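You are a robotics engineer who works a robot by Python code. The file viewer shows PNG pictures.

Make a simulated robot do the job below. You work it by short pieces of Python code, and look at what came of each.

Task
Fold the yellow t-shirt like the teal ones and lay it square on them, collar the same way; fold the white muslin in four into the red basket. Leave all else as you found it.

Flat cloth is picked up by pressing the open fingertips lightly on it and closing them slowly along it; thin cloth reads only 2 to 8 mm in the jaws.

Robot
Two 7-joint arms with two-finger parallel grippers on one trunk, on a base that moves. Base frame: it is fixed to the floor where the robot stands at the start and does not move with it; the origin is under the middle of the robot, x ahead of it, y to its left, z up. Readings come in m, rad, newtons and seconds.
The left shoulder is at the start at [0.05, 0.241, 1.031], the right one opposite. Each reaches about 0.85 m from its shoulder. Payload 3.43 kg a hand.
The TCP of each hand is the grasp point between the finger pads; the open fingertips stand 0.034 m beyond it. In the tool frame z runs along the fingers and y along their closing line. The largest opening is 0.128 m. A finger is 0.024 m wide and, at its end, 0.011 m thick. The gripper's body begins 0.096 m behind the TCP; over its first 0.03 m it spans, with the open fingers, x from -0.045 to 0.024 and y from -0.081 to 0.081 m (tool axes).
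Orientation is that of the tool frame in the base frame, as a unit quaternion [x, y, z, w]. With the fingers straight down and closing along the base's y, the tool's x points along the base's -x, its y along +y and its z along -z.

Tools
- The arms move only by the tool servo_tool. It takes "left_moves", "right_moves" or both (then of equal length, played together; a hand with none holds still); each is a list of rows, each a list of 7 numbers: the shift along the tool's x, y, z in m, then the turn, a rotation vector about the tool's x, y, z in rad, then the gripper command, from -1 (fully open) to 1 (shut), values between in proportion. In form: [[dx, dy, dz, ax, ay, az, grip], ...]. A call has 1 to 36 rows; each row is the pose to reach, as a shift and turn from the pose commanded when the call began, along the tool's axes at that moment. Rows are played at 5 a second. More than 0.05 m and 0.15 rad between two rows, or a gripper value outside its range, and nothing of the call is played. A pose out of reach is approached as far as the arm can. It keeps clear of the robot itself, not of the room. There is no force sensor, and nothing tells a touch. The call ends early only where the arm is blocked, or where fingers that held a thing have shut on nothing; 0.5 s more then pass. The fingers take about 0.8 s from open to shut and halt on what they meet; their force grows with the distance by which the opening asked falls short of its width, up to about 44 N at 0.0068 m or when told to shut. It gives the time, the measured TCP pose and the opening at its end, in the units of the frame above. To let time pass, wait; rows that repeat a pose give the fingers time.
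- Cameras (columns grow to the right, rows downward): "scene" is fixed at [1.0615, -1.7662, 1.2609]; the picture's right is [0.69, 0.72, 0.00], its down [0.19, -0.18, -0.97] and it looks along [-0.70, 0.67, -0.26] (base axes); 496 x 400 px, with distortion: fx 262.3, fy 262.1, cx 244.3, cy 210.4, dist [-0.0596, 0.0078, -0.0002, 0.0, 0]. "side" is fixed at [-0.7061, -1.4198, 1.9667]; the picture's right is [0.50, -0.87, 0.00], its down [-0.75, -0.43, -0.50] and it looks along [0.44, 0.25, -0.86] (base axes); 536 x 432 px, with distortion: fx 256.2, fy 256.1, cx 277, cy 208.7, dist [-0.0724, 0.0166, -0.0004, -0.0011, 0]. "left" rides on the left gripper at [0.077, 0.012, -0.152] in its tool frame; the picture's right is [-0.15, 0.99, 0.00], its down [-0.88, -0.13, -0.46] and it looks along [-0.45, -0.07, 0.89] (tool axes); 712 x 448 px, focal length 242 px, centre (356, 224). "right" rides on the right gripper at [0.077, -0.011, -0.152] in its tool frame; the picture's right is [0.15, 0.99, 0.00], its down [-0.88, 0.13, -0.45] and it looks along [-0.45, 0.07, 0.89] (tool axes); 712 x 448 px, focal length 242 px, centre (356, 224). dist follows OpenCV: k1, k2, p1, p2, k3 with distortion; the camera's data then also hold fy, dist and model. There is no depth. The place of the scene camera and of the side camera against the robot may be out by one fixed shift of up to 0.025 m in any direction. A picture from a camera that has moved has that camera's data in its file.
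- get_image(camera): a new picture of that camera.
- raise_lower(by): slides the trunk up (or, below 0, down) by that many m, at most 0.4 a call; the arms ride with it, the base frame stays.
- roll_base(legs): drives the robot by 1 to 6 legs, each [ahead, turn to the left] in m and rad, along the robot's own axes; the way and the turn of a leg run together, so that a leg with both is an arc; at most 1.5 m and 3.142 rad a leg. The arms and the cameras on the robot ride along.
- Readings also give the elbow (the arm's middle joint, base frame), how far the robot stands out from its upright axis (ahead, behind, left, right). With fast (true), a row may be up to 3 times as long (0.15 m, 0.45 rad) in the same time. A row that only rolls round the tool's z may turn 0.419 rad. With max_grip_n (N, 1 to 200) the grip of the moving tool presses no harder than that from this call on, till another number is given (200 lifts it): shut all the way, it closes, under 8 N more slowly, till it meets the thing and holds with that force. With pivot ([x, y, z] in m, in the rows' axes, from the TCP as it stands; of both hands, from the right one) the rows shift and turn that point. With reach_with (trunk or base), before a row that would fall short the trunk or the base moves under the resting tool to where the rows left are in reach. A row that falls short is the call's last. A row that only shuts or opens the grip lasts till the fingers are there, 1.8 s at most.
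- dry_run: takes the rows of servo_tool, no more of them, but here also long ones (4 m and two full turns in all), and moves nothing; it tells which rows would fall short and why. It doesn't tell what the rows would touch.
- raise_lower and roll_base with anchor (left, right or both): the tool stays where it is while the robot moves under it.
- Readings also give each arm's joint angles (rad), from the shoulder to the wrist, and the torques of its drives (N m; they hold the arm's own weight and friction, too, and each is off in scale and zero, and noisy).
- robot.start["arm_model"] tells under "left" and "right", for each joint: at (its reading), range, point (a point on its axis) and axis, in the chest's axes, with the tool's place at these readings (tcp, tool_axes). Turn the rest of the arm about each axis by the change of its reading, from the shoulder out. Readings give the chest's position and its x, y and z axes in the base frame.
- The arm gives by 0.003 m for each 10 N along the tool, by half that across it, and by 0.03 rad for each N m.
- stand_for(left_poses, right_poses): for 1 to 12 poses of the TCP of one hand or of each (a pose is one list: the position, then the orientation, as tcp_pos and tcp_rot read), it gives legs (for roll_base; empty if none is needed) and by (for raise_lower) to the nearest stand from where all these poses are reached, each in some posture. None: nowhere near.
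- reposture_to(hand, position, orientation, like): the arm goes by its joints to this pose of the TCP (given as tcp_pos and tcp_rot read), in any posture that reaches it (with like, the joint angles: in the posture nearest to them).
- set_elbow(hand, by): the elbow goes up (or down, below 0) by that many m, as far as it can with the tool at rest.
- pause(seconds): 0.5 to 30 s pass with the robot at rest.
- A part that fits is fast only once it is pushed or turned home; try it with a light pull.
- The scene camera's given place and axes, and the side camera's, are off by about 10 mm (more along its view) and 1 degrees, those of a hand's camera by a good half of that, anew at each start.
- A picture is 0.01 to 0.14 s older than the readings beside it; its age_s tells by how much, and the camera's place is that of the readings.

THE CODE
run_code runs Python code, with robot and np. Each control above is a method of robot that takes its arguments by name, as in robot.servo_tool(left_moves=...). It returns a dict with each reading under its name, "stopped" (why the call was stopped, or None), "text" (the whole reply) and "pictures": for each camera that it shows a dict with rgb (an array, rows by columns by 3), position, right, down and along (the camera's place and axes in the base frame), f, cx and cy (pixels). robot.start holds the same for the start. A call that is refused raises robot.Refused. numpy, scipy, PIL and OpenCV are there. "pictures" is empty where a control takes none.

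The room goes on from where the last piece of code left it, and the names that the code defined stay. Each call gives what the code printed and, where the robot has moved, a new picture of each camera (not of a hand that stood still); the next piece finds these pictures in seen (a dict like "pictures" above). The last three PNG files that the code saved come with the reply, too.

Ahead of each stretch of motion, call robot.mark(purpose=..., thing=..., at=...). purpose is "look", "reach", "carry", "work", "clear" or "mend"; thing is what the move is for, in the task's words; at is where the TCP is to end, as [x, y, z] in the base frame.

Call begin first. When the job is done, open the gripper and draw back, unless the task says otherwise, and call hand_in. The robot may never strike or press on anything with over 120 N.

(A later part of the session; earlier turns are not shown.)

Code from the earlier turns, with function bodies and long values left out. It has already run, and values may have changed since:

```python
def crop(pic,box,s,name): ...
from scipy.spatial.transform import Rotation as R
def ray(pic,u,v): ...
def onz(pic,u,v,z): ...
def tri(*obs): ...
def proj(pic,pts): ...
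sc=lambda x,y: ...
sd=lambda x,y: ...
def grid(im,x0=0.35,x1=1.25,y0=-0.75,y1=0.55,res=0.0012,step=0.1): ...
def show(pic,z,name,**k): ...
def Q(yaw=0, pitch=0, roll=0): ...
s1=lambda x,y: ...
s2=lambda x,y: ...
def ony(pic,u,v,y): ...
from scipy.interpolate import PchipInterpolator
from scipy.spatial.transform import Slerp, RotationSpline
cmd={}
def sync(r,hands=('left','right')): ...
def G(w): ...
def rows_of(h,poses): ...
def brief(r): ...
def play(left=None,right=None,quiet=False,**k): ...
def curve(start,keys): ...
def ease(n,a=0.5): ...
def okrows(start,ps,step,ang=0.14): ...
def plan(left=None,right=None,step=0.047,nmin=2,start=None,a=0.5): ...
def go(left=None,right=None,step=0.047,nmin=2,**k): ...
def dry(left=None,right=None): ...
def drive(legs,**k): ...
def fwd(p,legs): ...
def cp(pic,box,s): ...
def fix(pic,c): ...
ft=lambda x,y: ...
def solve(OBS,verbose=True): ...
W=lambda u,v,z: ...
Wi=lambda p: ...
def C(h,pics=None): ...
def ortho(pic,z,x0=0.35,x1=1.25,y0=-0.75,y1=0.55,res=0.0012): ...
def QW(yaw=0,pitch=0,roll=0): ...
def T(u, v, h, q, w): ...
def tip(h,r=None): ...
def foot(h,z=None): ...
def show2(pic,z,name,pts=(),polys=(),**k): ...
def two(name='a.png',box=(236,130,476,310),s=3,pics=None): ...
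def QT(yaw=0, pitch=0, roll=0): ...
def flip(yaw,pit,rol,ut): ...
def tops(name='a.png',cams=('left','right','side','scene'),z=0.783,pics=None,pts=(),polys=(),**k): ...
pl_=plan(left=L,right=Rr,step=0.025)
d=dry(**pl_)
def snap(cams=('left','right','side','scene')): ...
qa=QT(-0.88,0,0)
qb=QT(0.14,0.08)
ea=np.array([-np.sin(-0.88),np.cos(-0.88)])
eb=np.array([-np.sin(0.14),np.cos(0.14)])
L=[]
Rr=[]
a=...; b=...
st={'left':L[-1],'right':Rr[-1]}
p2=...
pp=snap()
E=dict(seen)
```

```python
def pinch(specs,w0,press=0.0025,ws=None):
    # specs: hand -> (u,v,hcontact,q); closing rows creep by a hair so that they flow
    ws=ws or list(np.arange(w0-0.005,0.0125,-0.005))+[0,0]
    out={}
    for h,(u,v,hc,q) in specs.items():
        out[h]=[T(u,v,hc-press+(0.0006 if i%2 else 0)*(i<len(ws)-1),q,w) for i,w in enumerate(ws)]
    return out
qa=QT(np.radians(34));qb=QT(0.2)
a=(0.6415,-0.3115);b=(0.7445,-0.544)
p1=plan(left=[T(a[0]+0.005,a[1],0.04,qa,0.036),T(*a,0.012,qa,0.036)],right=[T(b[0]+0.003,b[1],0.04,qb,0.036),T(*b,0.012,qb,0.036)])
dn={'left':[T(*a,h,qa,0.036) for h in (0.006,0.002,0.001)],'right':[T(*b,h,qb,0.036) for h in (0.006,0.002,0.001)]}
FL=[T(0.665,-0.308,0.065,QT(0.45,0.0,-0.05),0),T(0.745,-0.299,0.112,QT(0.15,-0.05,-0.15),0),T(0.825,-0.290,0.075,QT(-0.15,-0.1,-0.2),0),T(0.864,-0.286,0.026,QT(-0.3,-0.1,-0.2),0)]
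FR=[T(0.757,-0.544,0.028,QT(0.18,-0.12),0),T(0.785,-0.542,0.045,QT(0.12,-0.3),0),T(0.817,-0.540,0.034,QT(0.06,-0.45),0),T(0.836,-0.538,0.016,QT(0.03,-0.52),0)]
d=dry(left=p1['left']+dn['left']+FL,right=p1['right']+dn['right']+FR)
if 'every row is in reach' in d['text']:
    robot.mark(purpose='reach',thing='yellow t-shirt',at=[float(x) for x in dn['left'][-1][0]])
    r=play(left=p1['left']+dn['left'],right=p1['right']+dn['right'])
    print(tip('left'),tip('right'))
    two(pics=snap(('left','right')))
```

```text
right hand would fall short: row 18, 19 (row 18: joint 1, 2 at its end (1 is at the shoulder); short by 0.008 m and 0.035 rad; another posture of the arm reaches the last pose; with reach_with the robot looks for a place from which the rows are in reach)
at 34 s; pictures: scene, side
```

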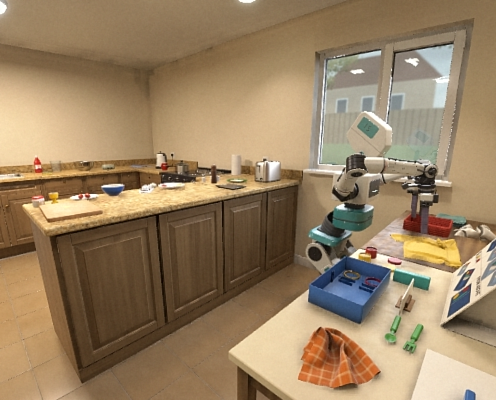

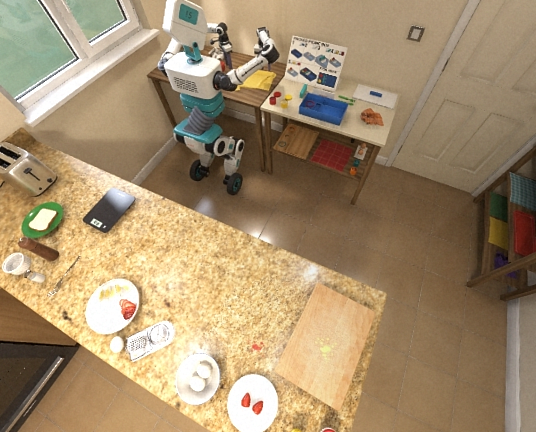

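```python
FR=[T(0.757,-0.544,0.028,QT(0.18,-0.08),0),T(0.785,-0.542,0.045,QT(0.12,-0.2),0),T(0.817,-0.540,0.034,QT(0.06,-0.28),0),T(0.836,-0.538,0.015,QT(0.03,-0.3),0)]
d=dry(left=p1['left']+dn['left']+FL,right=p1['right']+dn['right']+FR)
if 'every row is in reach' in d['text']:
    robot.mark(purpose='reach',thing='yellow t-shirt',at=[float(x) for x in dn['left'][-1][0]])
    r=play(left=p1['left']+dn['left'],right=p1['right']+dn['right'])
    print(tip('left'),tip('right'))
    two(pics=snap(('left','right')))
```

```text
every row is in reach
t 38.0 stopped None
  left [ 0.664  -0.2614  0.8165] err [ 0.0004 -0.0002  0.0035] w 0.0357 elbow [0.678, 0.026, 1.143] q [1.957, -0.044, -1.81, 1.824, -1.244, 1.239, -0.782]
  right [ 0.7846 -0.4842  0.8162] err [0.0005 0.0009 0.0032] w 0.0359 elbow [0.583, -0.688, 1.146] q [-0.784, 2.138, 0.667, 2.016, 1.852, -1.229, 0.579]
  base [0.3571, -0.2077, 0.085] chest [0.3573, -0.2082, 1.0311]
[ 0.642  -0.3119  0.0045] [ 0.7452 -0.5431  0.0042]
at 38 s; pictures: scene, right, left, side, a.png
```

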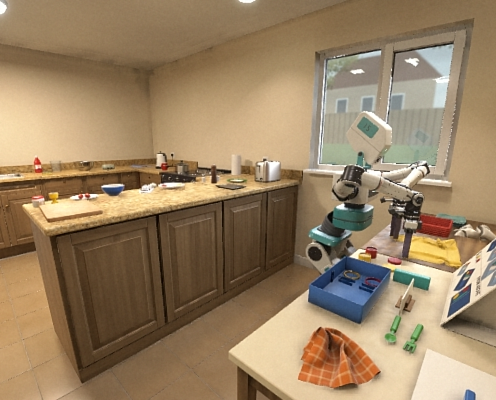

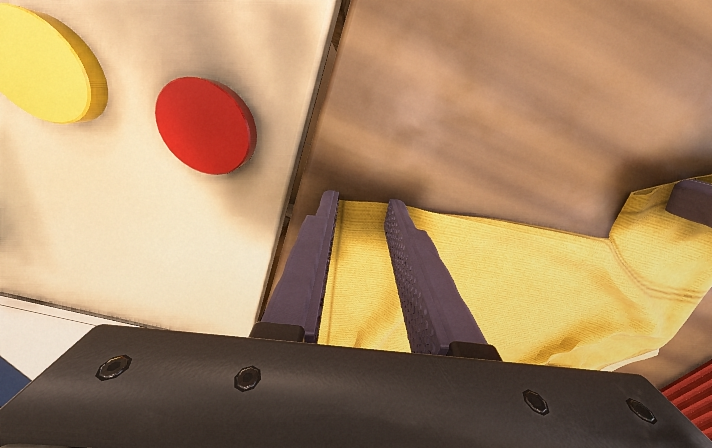

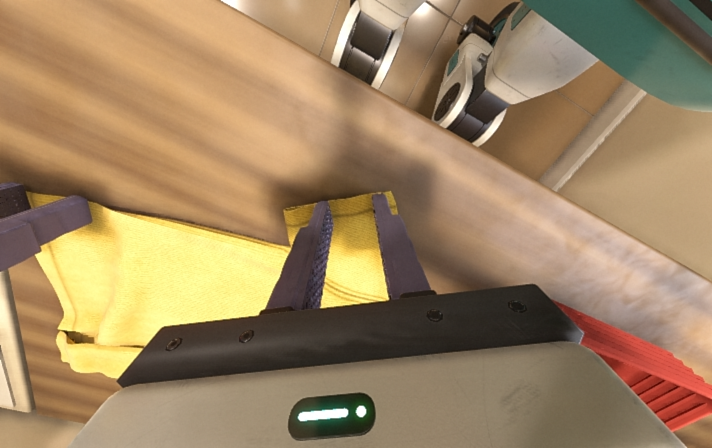

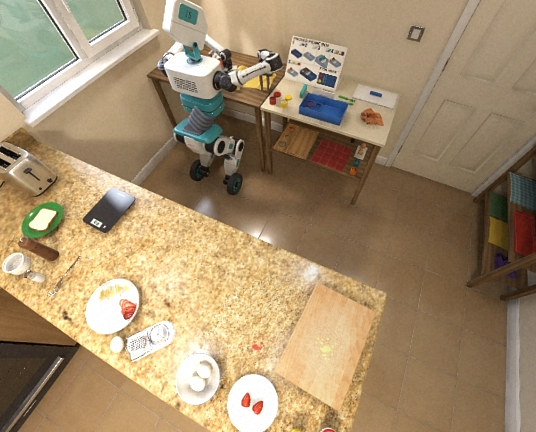

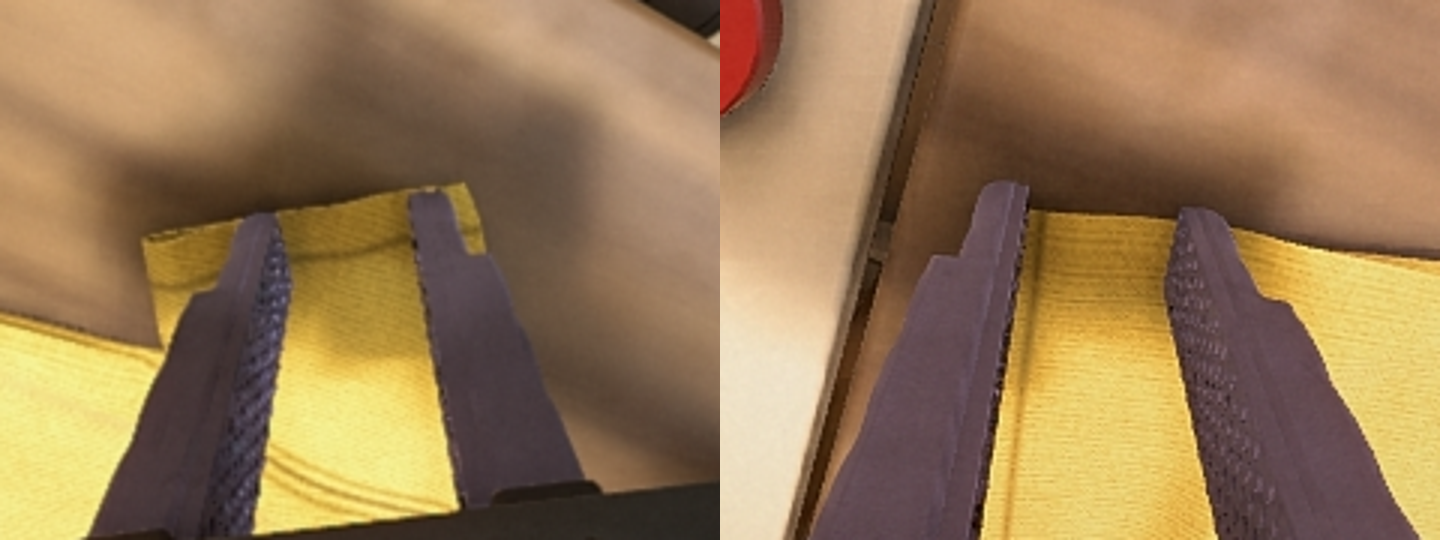

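```python
ws=[0.024,0.013,0]
r=play(left=[T(*a,0.0015,qa,w) for w in ws],right=[T(*b,0.0015,qb,w) for w in ws])
if min(r['left_gripper_width'],r['right_gripper_width'])>0.002:
    robot.mark(purpose='work',thing='yellow t-shirt',at=[float(x) for x in FL[-1][0]])
    r=go(left=FL,right=FR,step=0.025)
pp=snap();tops(pics=pp)
crop(pp['scene'],(380,200,490,280),9,'b.png')
```

```text
t 45.2 stopped None
  left [ 0.6645 -0.2619  0.8165] err [ 0.0009 -0.0007  0.003 ] w 0.0036 elbow [0.678, 0.025, 1.142] q [1.957, -0.047, -1.808, 1.819, -1.243, 1.243, -0.787]
  right [ 0.7848 -0.4842  0.8162] err [0.0007 0.0009 0.0027] w 0.0029 elbow [0.582, -0.689, 1.142] q [-0.792, 2.129, 0.682, 2.016, 1.847, -1.237, 0.583]
  base [0.3571, -0.2076, 0.085] chest [0.3575, -0.2082, 1.0306]
t 49.1 stopped None
  left [ 0.8871 -0.2112  0.8375] err [0.0008 0.0005 0.0003] w 0.0036 elbow [0.697, 0.053, 1.061] q [1.672, 0.042, -1.623, 0.99, -1.26, 1.482, -2.517]
  right [ 0.8851 -0.4706  0.8254] err [ 0.0002  0.0007 -0.0001] w 0.0029 elbow [0.689, -0.582, 1.127] q [-1.152, 2.562, 0.834, 1.182, 2.217, -1.56, 0.347]
  base [0.3571, -0.2076, 0.085] chest [0.3579, -0.2083, 1.0304]
at 50 s; pictures: scene, right, left, side, a.png, b.png
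```

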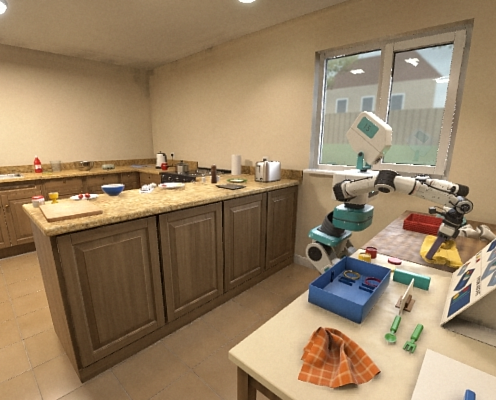

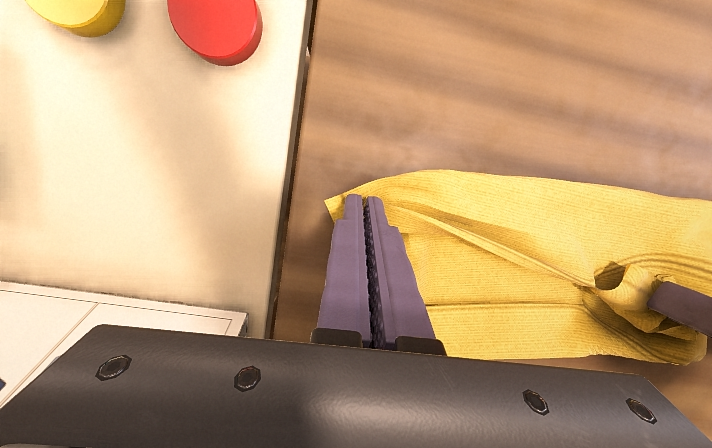

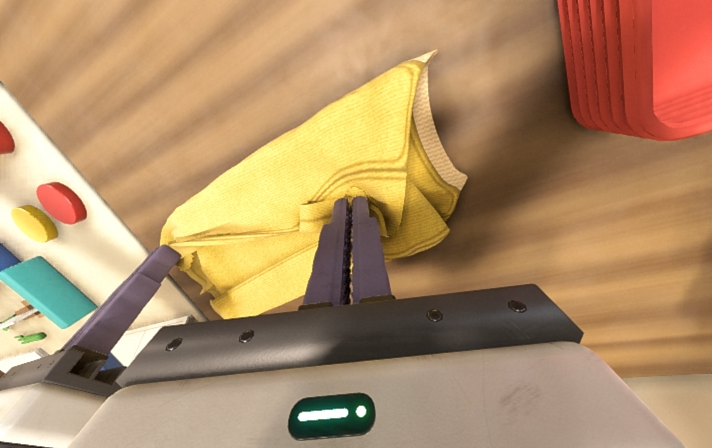

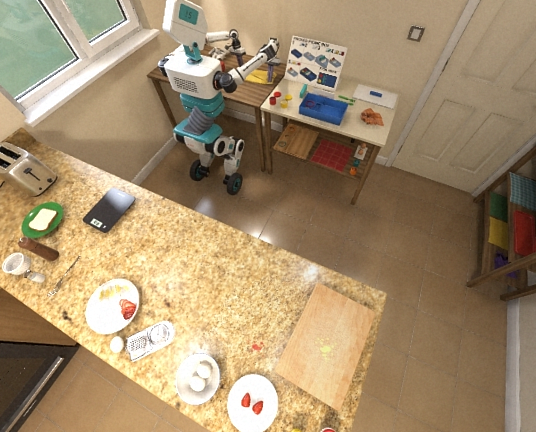

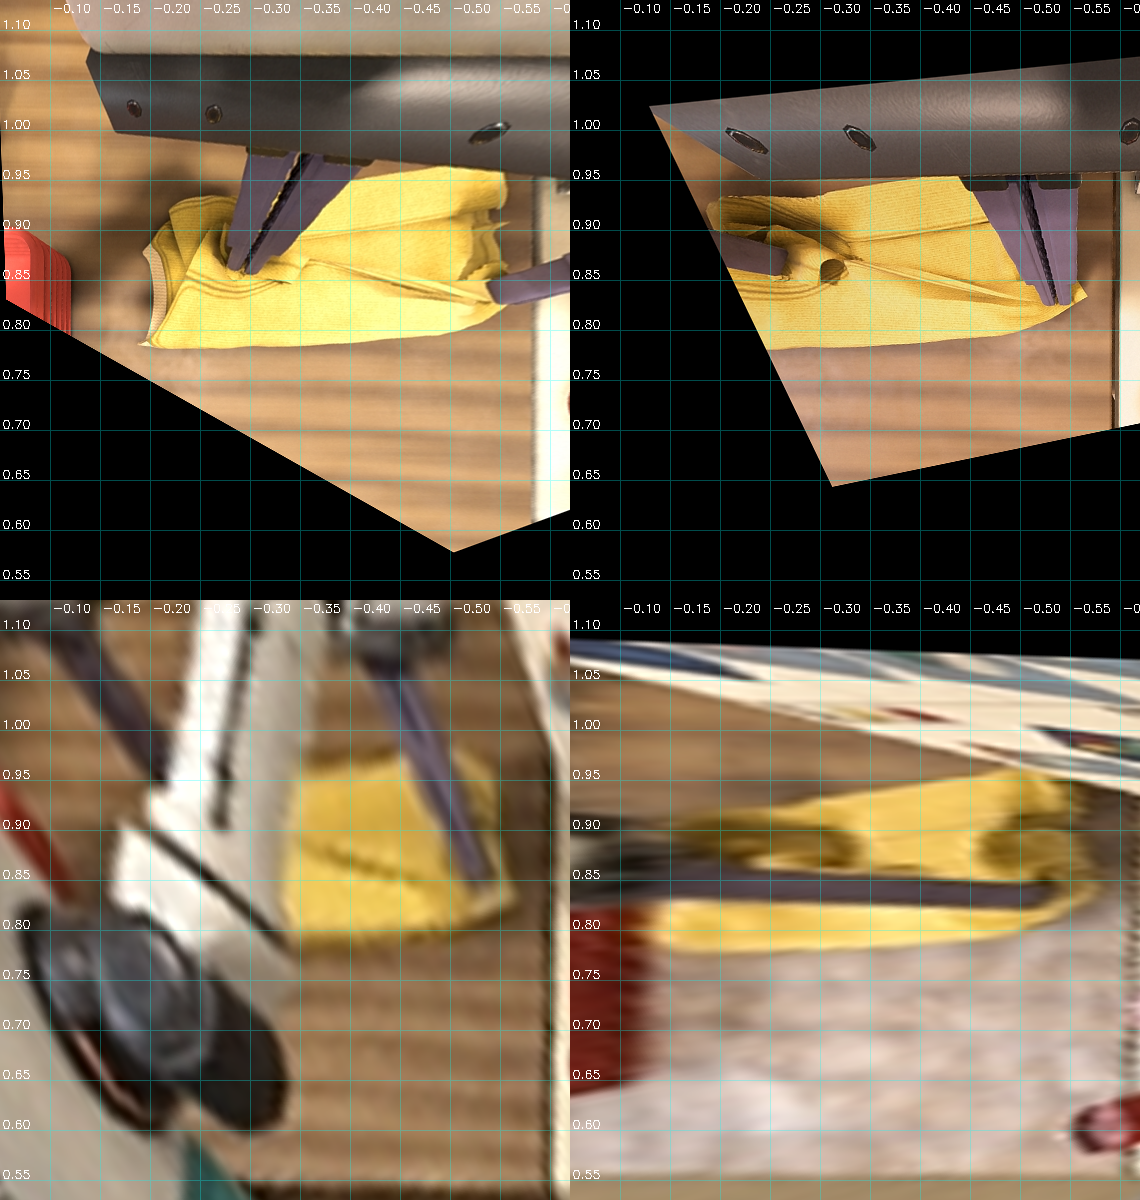

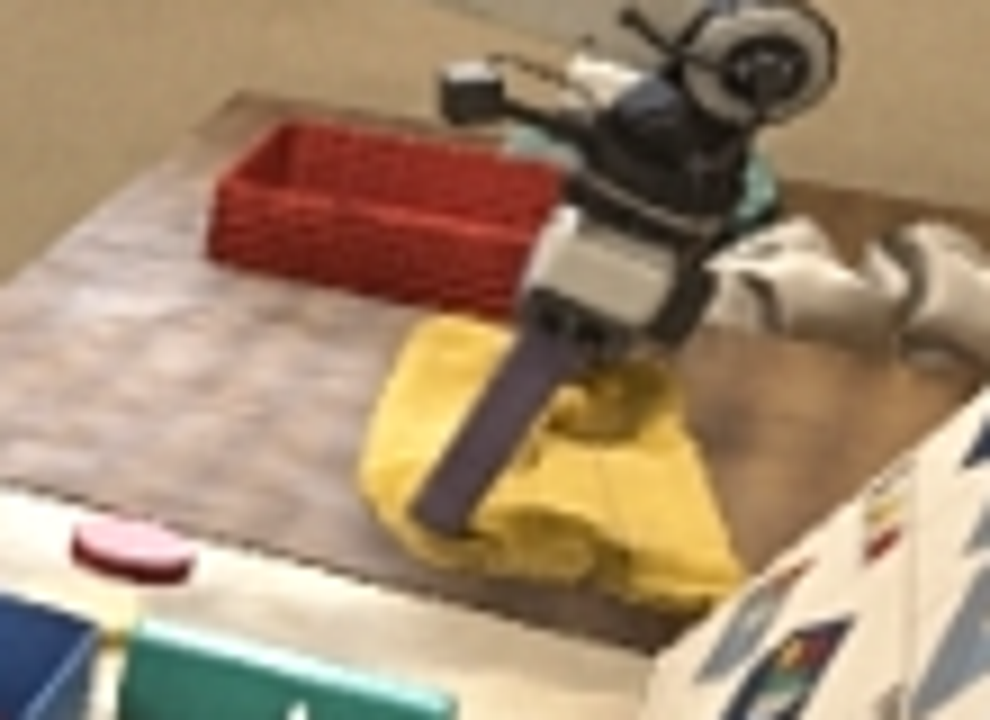

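```python
crop(seen['left'],(140,170,340,340),6,'a.png')
crop(seen['right'],(300,150,712,380),3,'b.png')
crop(seen['left'],(280,30,490,280),4,'c.png')
```

```text
at 50 s; pictures: a.png, b.png, c.png
```

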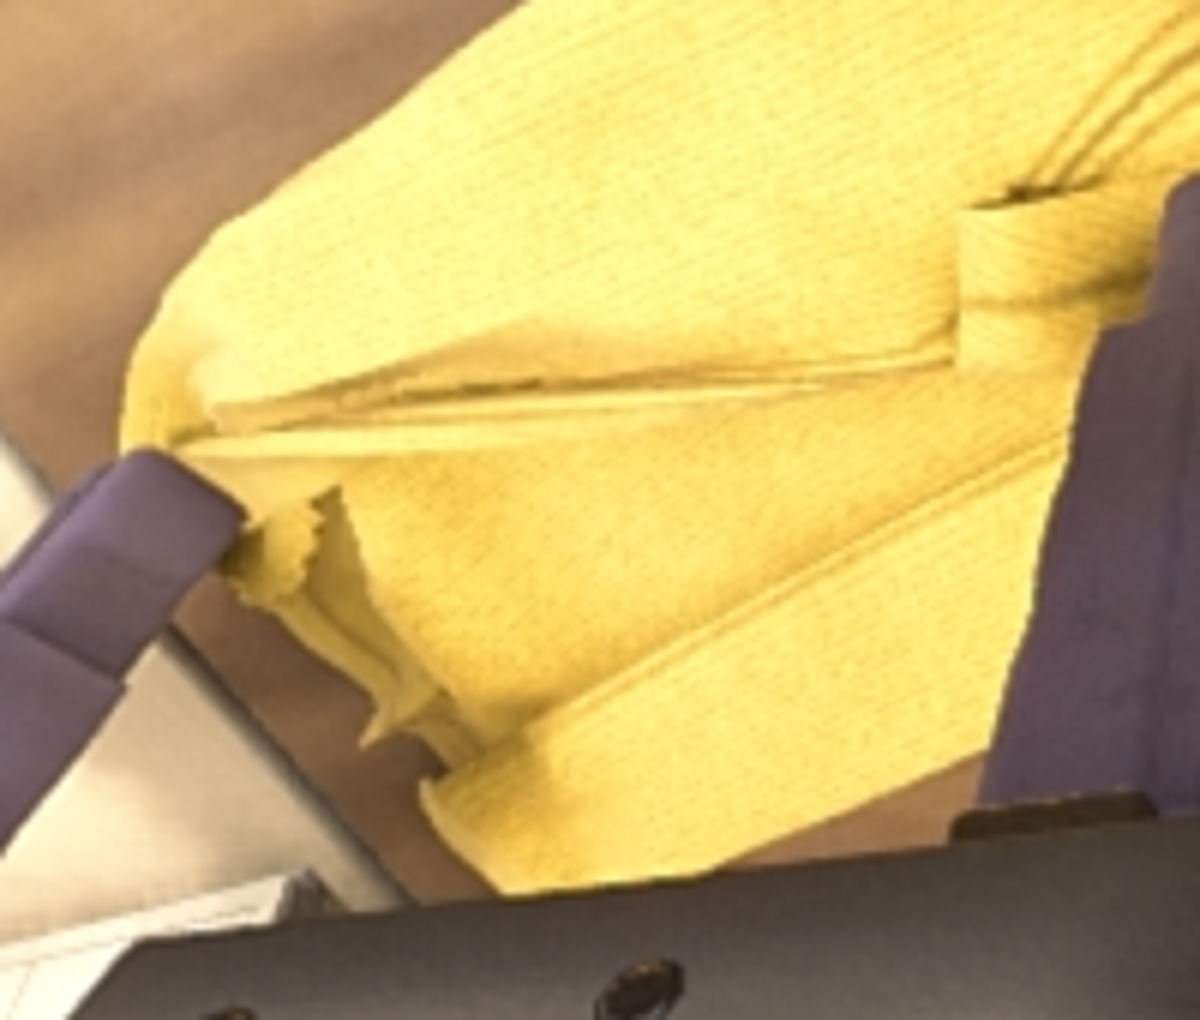

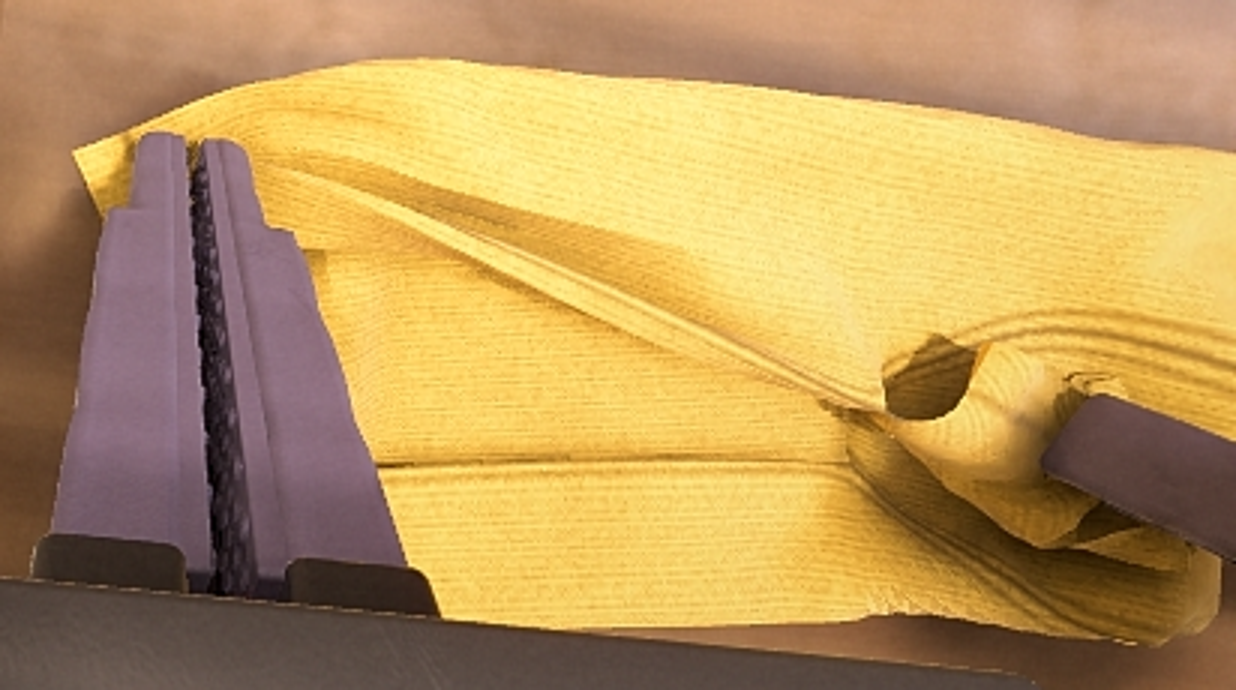

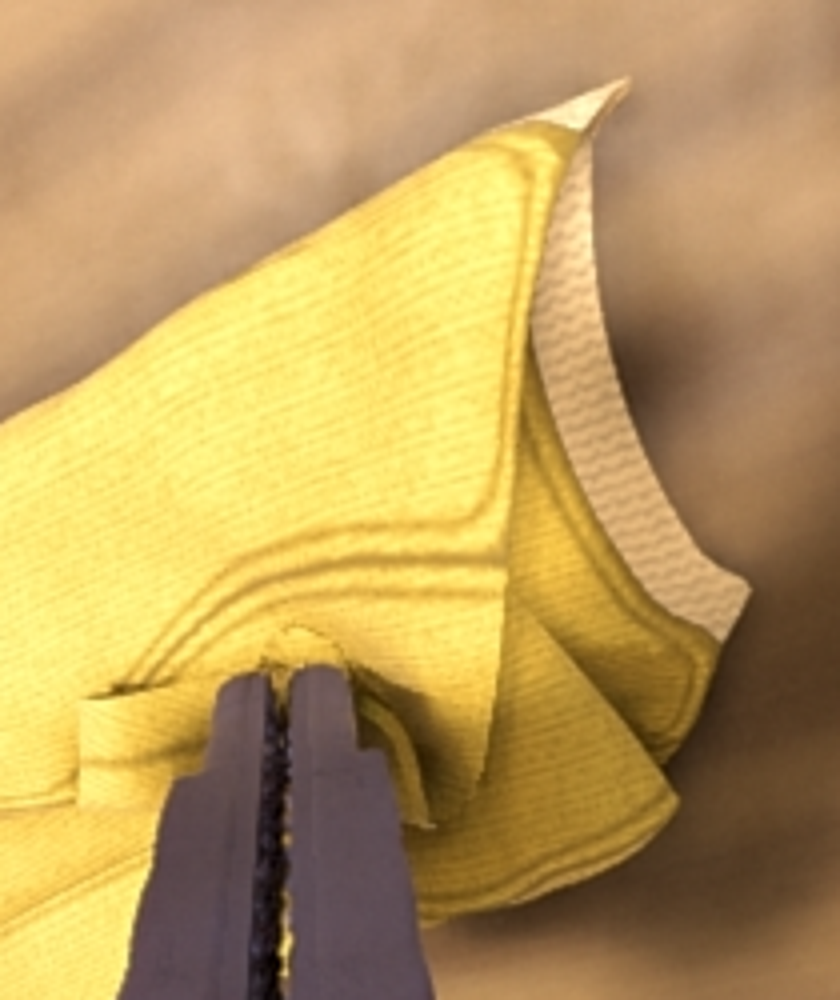

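```python
L=[T(0.81,-0.29,0.075,QT(-0.1,-0.1,-0.18),0),T(0.725,-0.295,0.10,QT(0.2,-0.05,-0.12),0),T(0.65,-0.298,0.05,QT(0.5,0,-0.04),0),T(0.622,-0.286,0.016,QT(0.55),0),T(0.604,-0.270,0.010,QT(0.52),0)]
Rr=[T(0.81,-0.541,0.032,QT(0.07,-0.26),0),T(0.775,-0.543,0.04,QT(0.12,-0.17),0),T(0.735,-0.542,0.022,QT(0.14,-0.05),0),T(0.70,-0.534,0.010,QT(0.08),0),T(0.666,-0.522,0.007,QT(0.0),0)]
def sync_plan(Ls,Rs,ns,start=None):
    # keys reached together; ns = rows for each leg
    st=start or cmd;out={}
    t=np.r_[0,np.cumsum(ns)].astype(float)
    for h,ks in (('left',Ls),('right',Rs)):
        if not ks: continue
        ks=[st[h]]+list(ks)
        fp=PchipInterpolator(t,np.array([k[0]+k[1].apply([0,0,0.034]) for k in ks]));sl=Slerp(t,R.concatenate([k[1] for k in ks]))
        out[h]=[(fp(s)-sl(s).apply([0,0,0.034]),sl(s),float(np.interp(s,t,[k[2] for k in ks]))) for s in np.arange(1,t[-1]+1)]
        assert okrows(st[h],out[h],0.0495,0.149),h
    return out
pl_=sync_plan(L,Rr,[3,3,4,3,4])
d=dry(**pl_)
if 'every row is in reach' in d['text']:
    robot.mark(purpose='mend',thing='yellow t-shirt',at=[float(x) for x in L[-1][0]])
    r=play(**pl_)
    pp=snap();tops(pics=pp)
    crop(pp['scene'],(380,200,490,280),9,'b.png')
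```

```text
every row is in reach
t 55.7 stopped None
  left [ 0.6238 -0.2234  0.8222] err [ 0.0008 -0.0007  0.0002] w 0.0036 elbow [0.673, 0.058, 1.155] q [1.997, 0.061, -1.785, 2.053, -1.264, 1.22, -0.735]
  right [ 0.7049 -0.4688  0.8186] err [ 0.0007  0.0004 -0.0004] w 0.0029 elbow [0.547, -0.714, 1.1269] q [-0.681, 1.99, 0.667, 2.32, 1.777, -1.311, 0.983]
  base [0.3571, -0.2077, 0.085] chest [0.358, -0.2086, 1.0305]
at 56 s; pictures: scene, right, left, side, a.png, b.png
```

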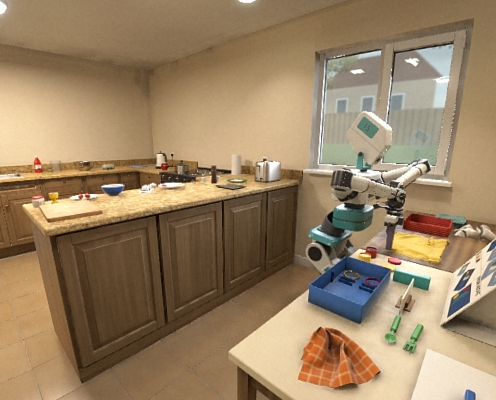

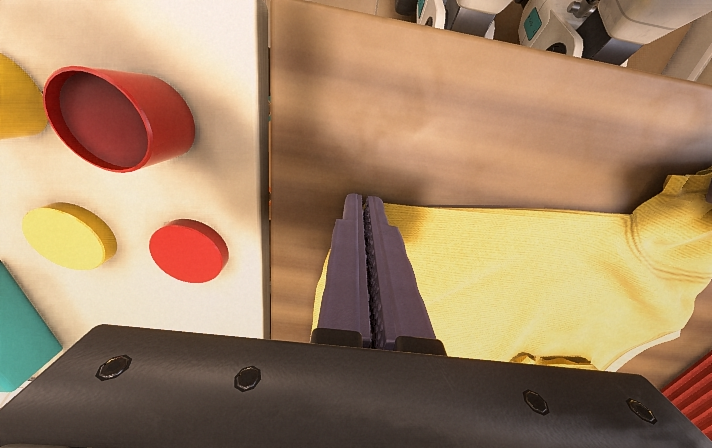

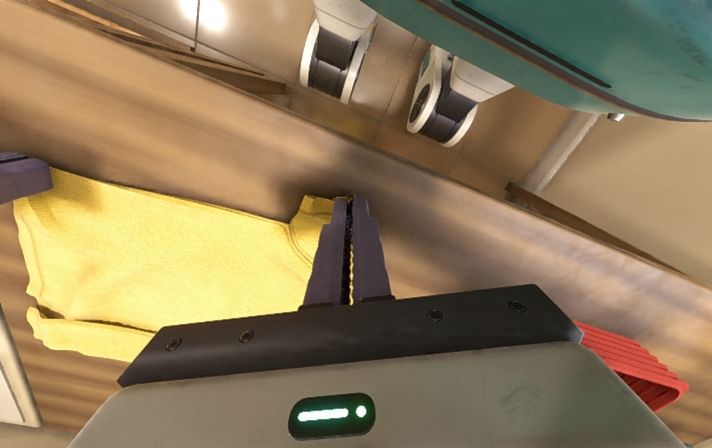

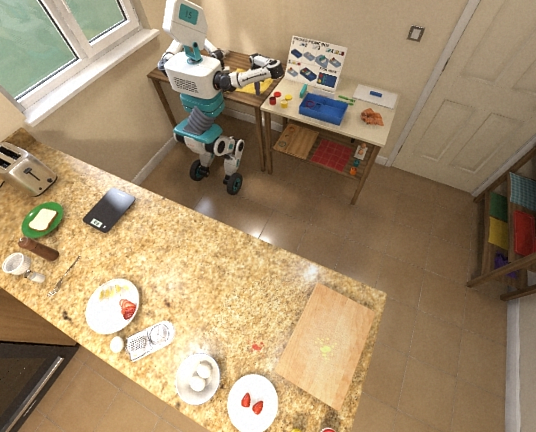

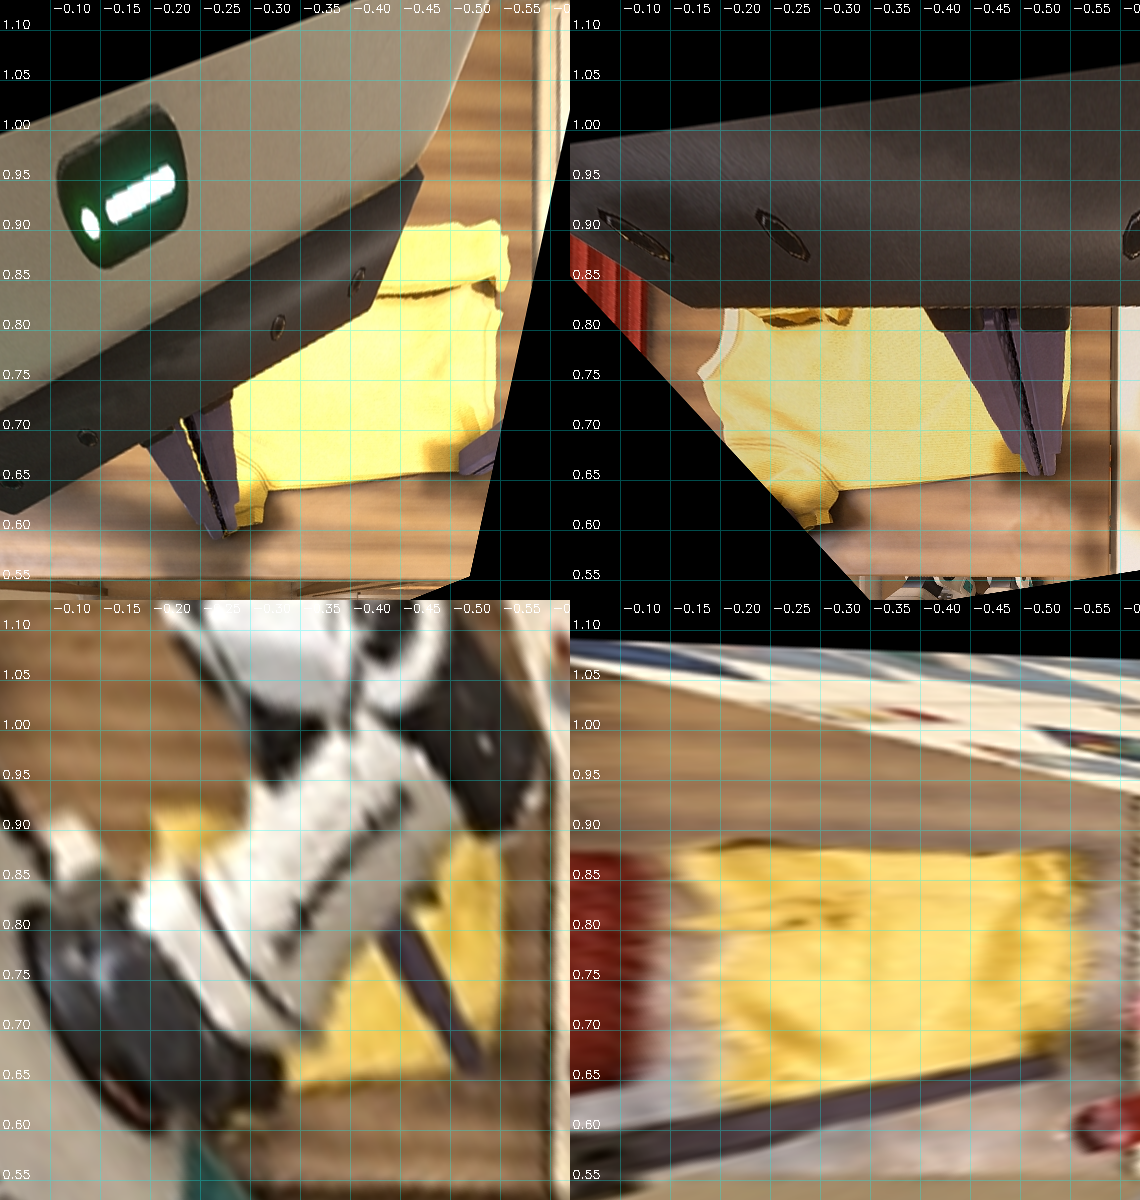

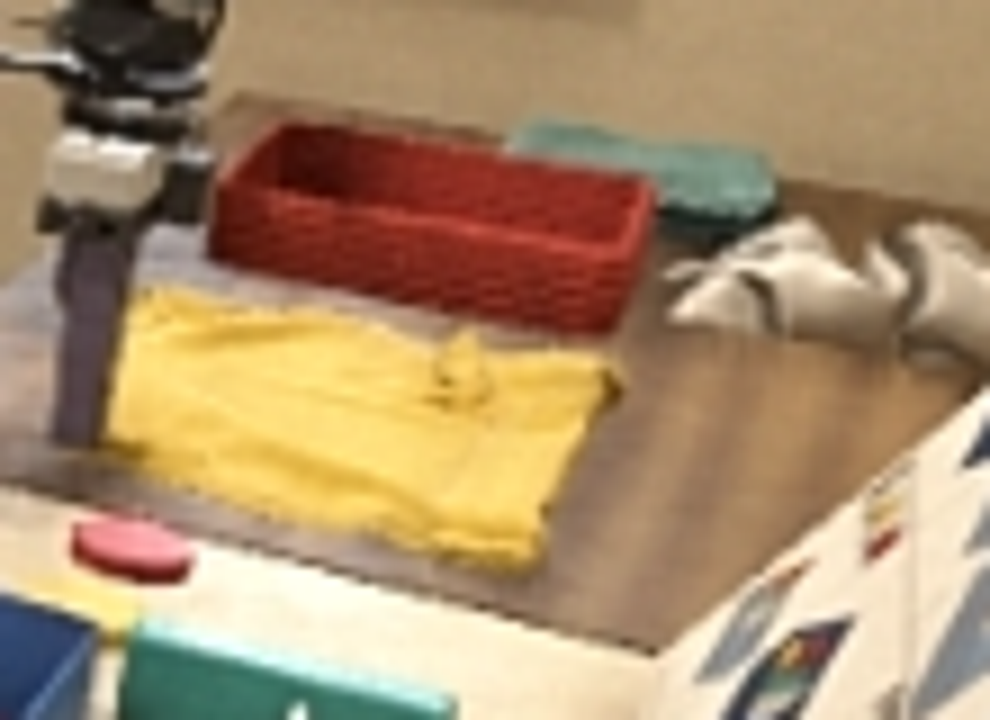

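```python
Rr=[T(0.666,-0.522-s_,0.0035,QT(0),w) for w,s_ in [(0.014,0.0),(0.024,0.004),(0.034,0.010),(0.036,0.015),(0.036,0.018)]]
p2=plan(right=[T(0.667,-0.541,0.03,QT(0.15),0.036),T(0.675,-0.543,0.05,QT(0.8),0.03),T(0.68,-0.545,0.035,QT(1.57),0.027)],start={'right':Rr[-1]},a=0.2)
d=dry(right=Rr+p2['right'])
if 'every row is in reach' in d['text']:
    robot.mark(purpose='reach',thing='yellow t-shirt',at=[float(x) for x in p2['right'][-1][0]])
    r=play(right=Rr+p2['right'])
    pp=snap();F=foot('right')
    tops(pics=pp,cams=('left','right'),z=0.781,polys=[F[:4],F[4:]],x0=0.58,x1=0.95,y0=-0.62,y1=-0.27,res=0.0005)
```

```text
every row is in reach
t 59.8 stopped None
  left [ 0.6237 -0.2231  0.8222] err [ 0.0007 -0.0004  0.0002] w 0.0036 elbow [0.672, 0.057, 1.154] q [1.998, 0.059, -1.784, 2.051, -1.258, 1.223, -0.735]
  right [ 0.7208 -0.4909  0.8464] err [ 0.0009  0.0002 -0.0006] w 0.0289 elbow [0.535, -0.724, 1.112] q [-0.679, 1.916, 0.771, 2.234, 1.824, -1.457, -0.691]
  base [0.3571, -0.2076, 0.085] chest [0.358, -0.2084, 1.0295]
at 60 s; pictures: scene, right, side, a.png
```

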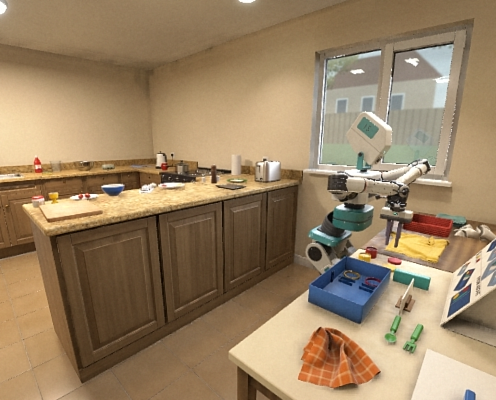

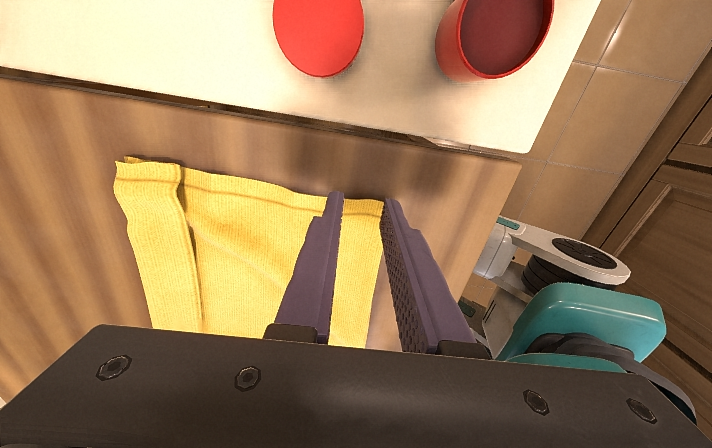

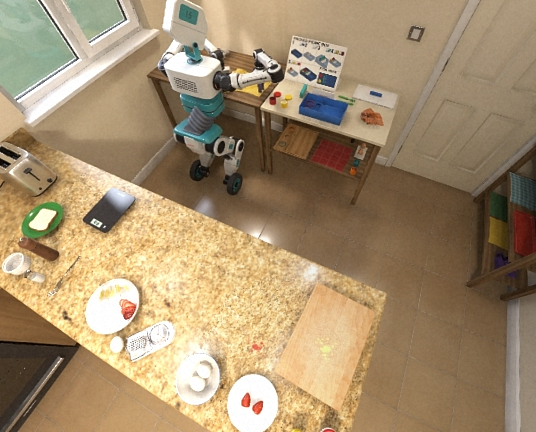

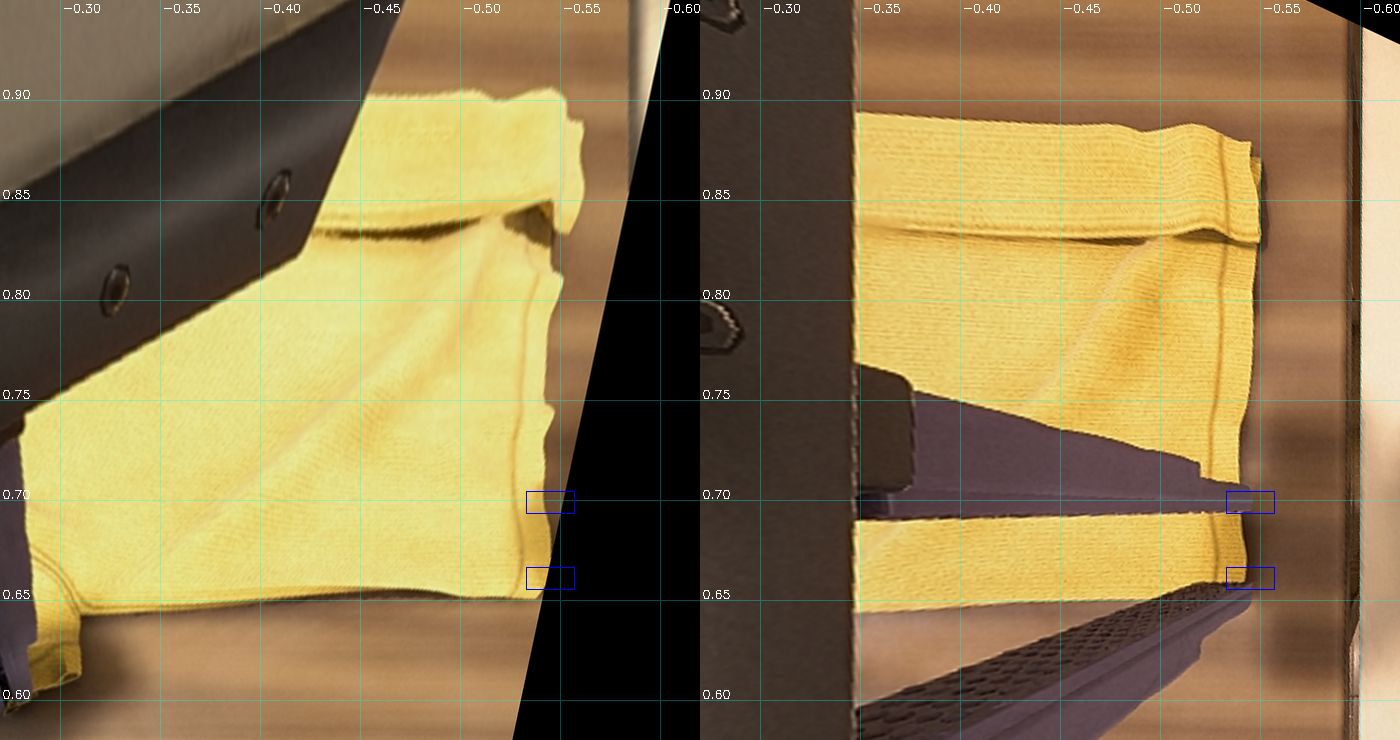

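```python
qb=QT(1.57);b=(0.6705,-0.530)
FL=[T(0.620,-0.270,0.045,QT(0.42,-0.05,-0.03),0),T(0.678,-0.270,0.078,QT(0.1,-0.18,-0.1),0),T(0.745,-0.270,0.062,QT(-0.25,-0.28,-0.15),0),T(0.787,-0.270,0.030,QT(-0.42,-0.32,-0.15),0)]
FR=[T(0.682,-0.529,0.020,QT(1.57,-0.1),0),T(0.706,-0.528,0.036,QT(1.57,-0.28),0),T(0.733,-0.527,0.032,QT(1.57,-0.45),0),T(0.750,-0.527,0.020,QT(1.57,-0.58),0)]
dn=[T(0.674,-0.535,0.02,qb,0.027)]+[T(*b,h,qb,0.027) for h in (0.009,0.003,0.001)]
pf=sync_plan(FL,FR,[3,4,4,4],start={'left':cmd['left'],'right':dn[-1]})
d=dry(left=[cmd['left']]*4+pf['left'],right=dn+pf['right'])
if 'every row is in reach' in d['text']:
    robot.mark(purpose='reach',thing='yellow t-shirt',at=[float(x) for x in dn[-1][0]])
    r=play(right=dn+[T(*b,0.001,qb,w) for w in (0.014,0)])
    two(pics=snap(('left','right')))
```

```text
every row is in reach
t 66.5 stopped None
  left [ 0.6236 -0.223   0.8223] err [ 0.0006 -0.0003  0.0003] w 0.0036 elbow [0.672, 0.058, 1.154] q [1.998, 0.059, -1.784, 2.051, -1.258, 1.223, -0.735]
  right [ 0.7101 -0.4757  0.8163] err [0.0008 0.0012 0.0033] w 0.0042 elbow [0.545, -0.72, 1.113] q [-0.738, 1.946, 0.73, 2.304, 1.744, -1.354, -0.599]
  base [0.3571, -0.2076, 0.085] chest [0.3578, -0.2082, 1.0296]
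at 67 s; pictures: scene, right, side, a.png
```

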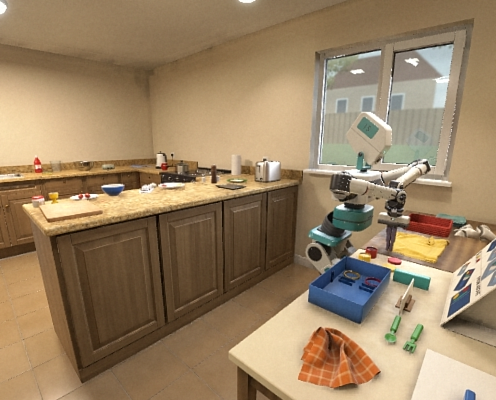

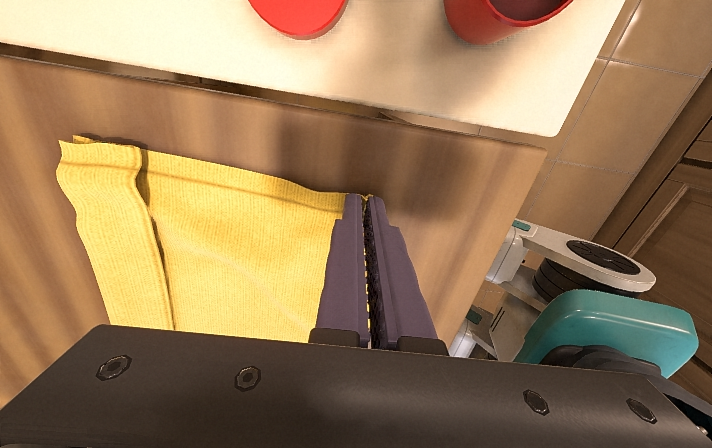

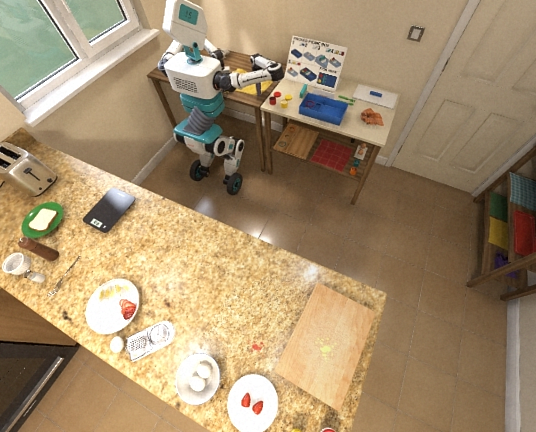

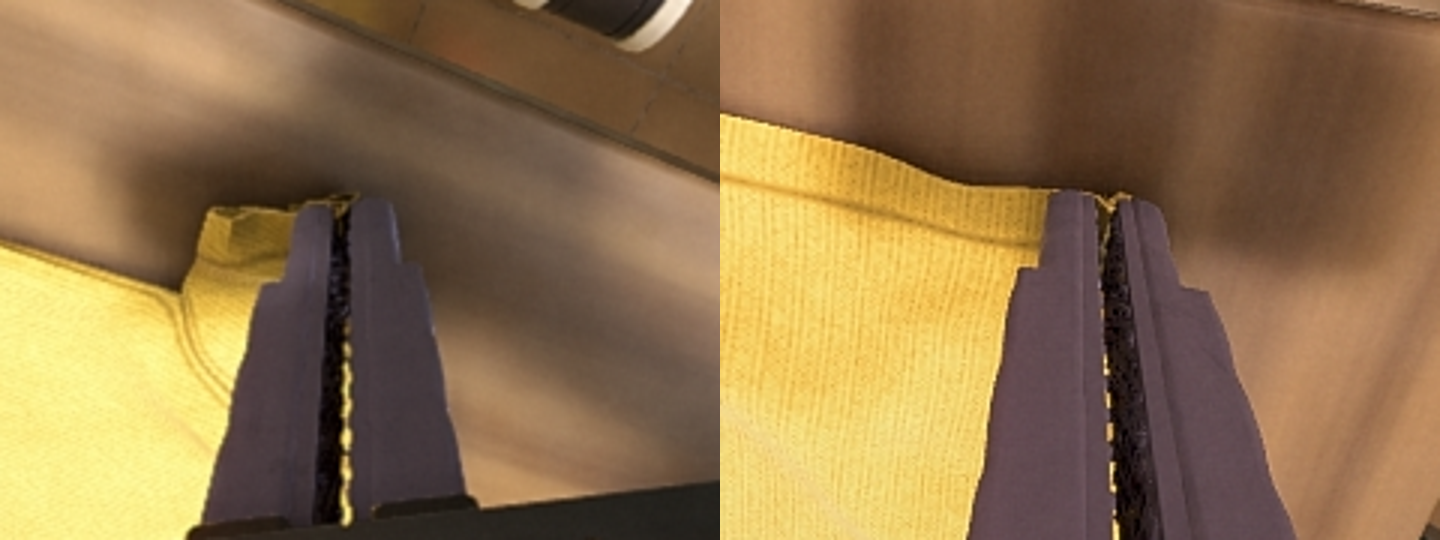

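```python
FR=[T(0.678,-0.529,0.020,QT(1.57,-0.1),0),T(0.700,-0.528,0.036,QT(1.57,-0.28),0),T(0.726,-0.527,0.032,QT(1.57,-0.45),0),T(0.744,-0.527,0.021,QT(1.57,-0.58),0)]
pf=sync_plan(FL,FR,[3,4,4,4])
robot.mark(purpose='work',thing='yellow t-shirt',at=[float(x) for x in FL[-1][0]])
r=play(**pf)
pp=snap();tops(pics=pp)
crop(pp['scene'],(380,200,490,280),9,'b.png')
```

```text
t 70.1 stopped None
  left [ 0.816  -0.2029  0.8399] err [ 0.0003  0.0001 -0.    ] w 0.0036 elbow [0.697, 0.069, 1.054] q [1.646, 0.093, -1.59, 1.124, -1.148, 1.63, -2.539]
  right [ 0.8009 -0.4654  0.8269] err [-0.      0.0014 -0.0005] w 0.0023 elbow [0.682, -0.596, 1.123] q [-1.152, 2.51, 0.829, 1.344, 2.306, -1.717, -1.1]
  base [0.3571, -0.2076, 0.085] chest [0.358, -0.2085, 1.0305]
at 70 s; pictures: scene, right, left, side, a.png, b.png
```

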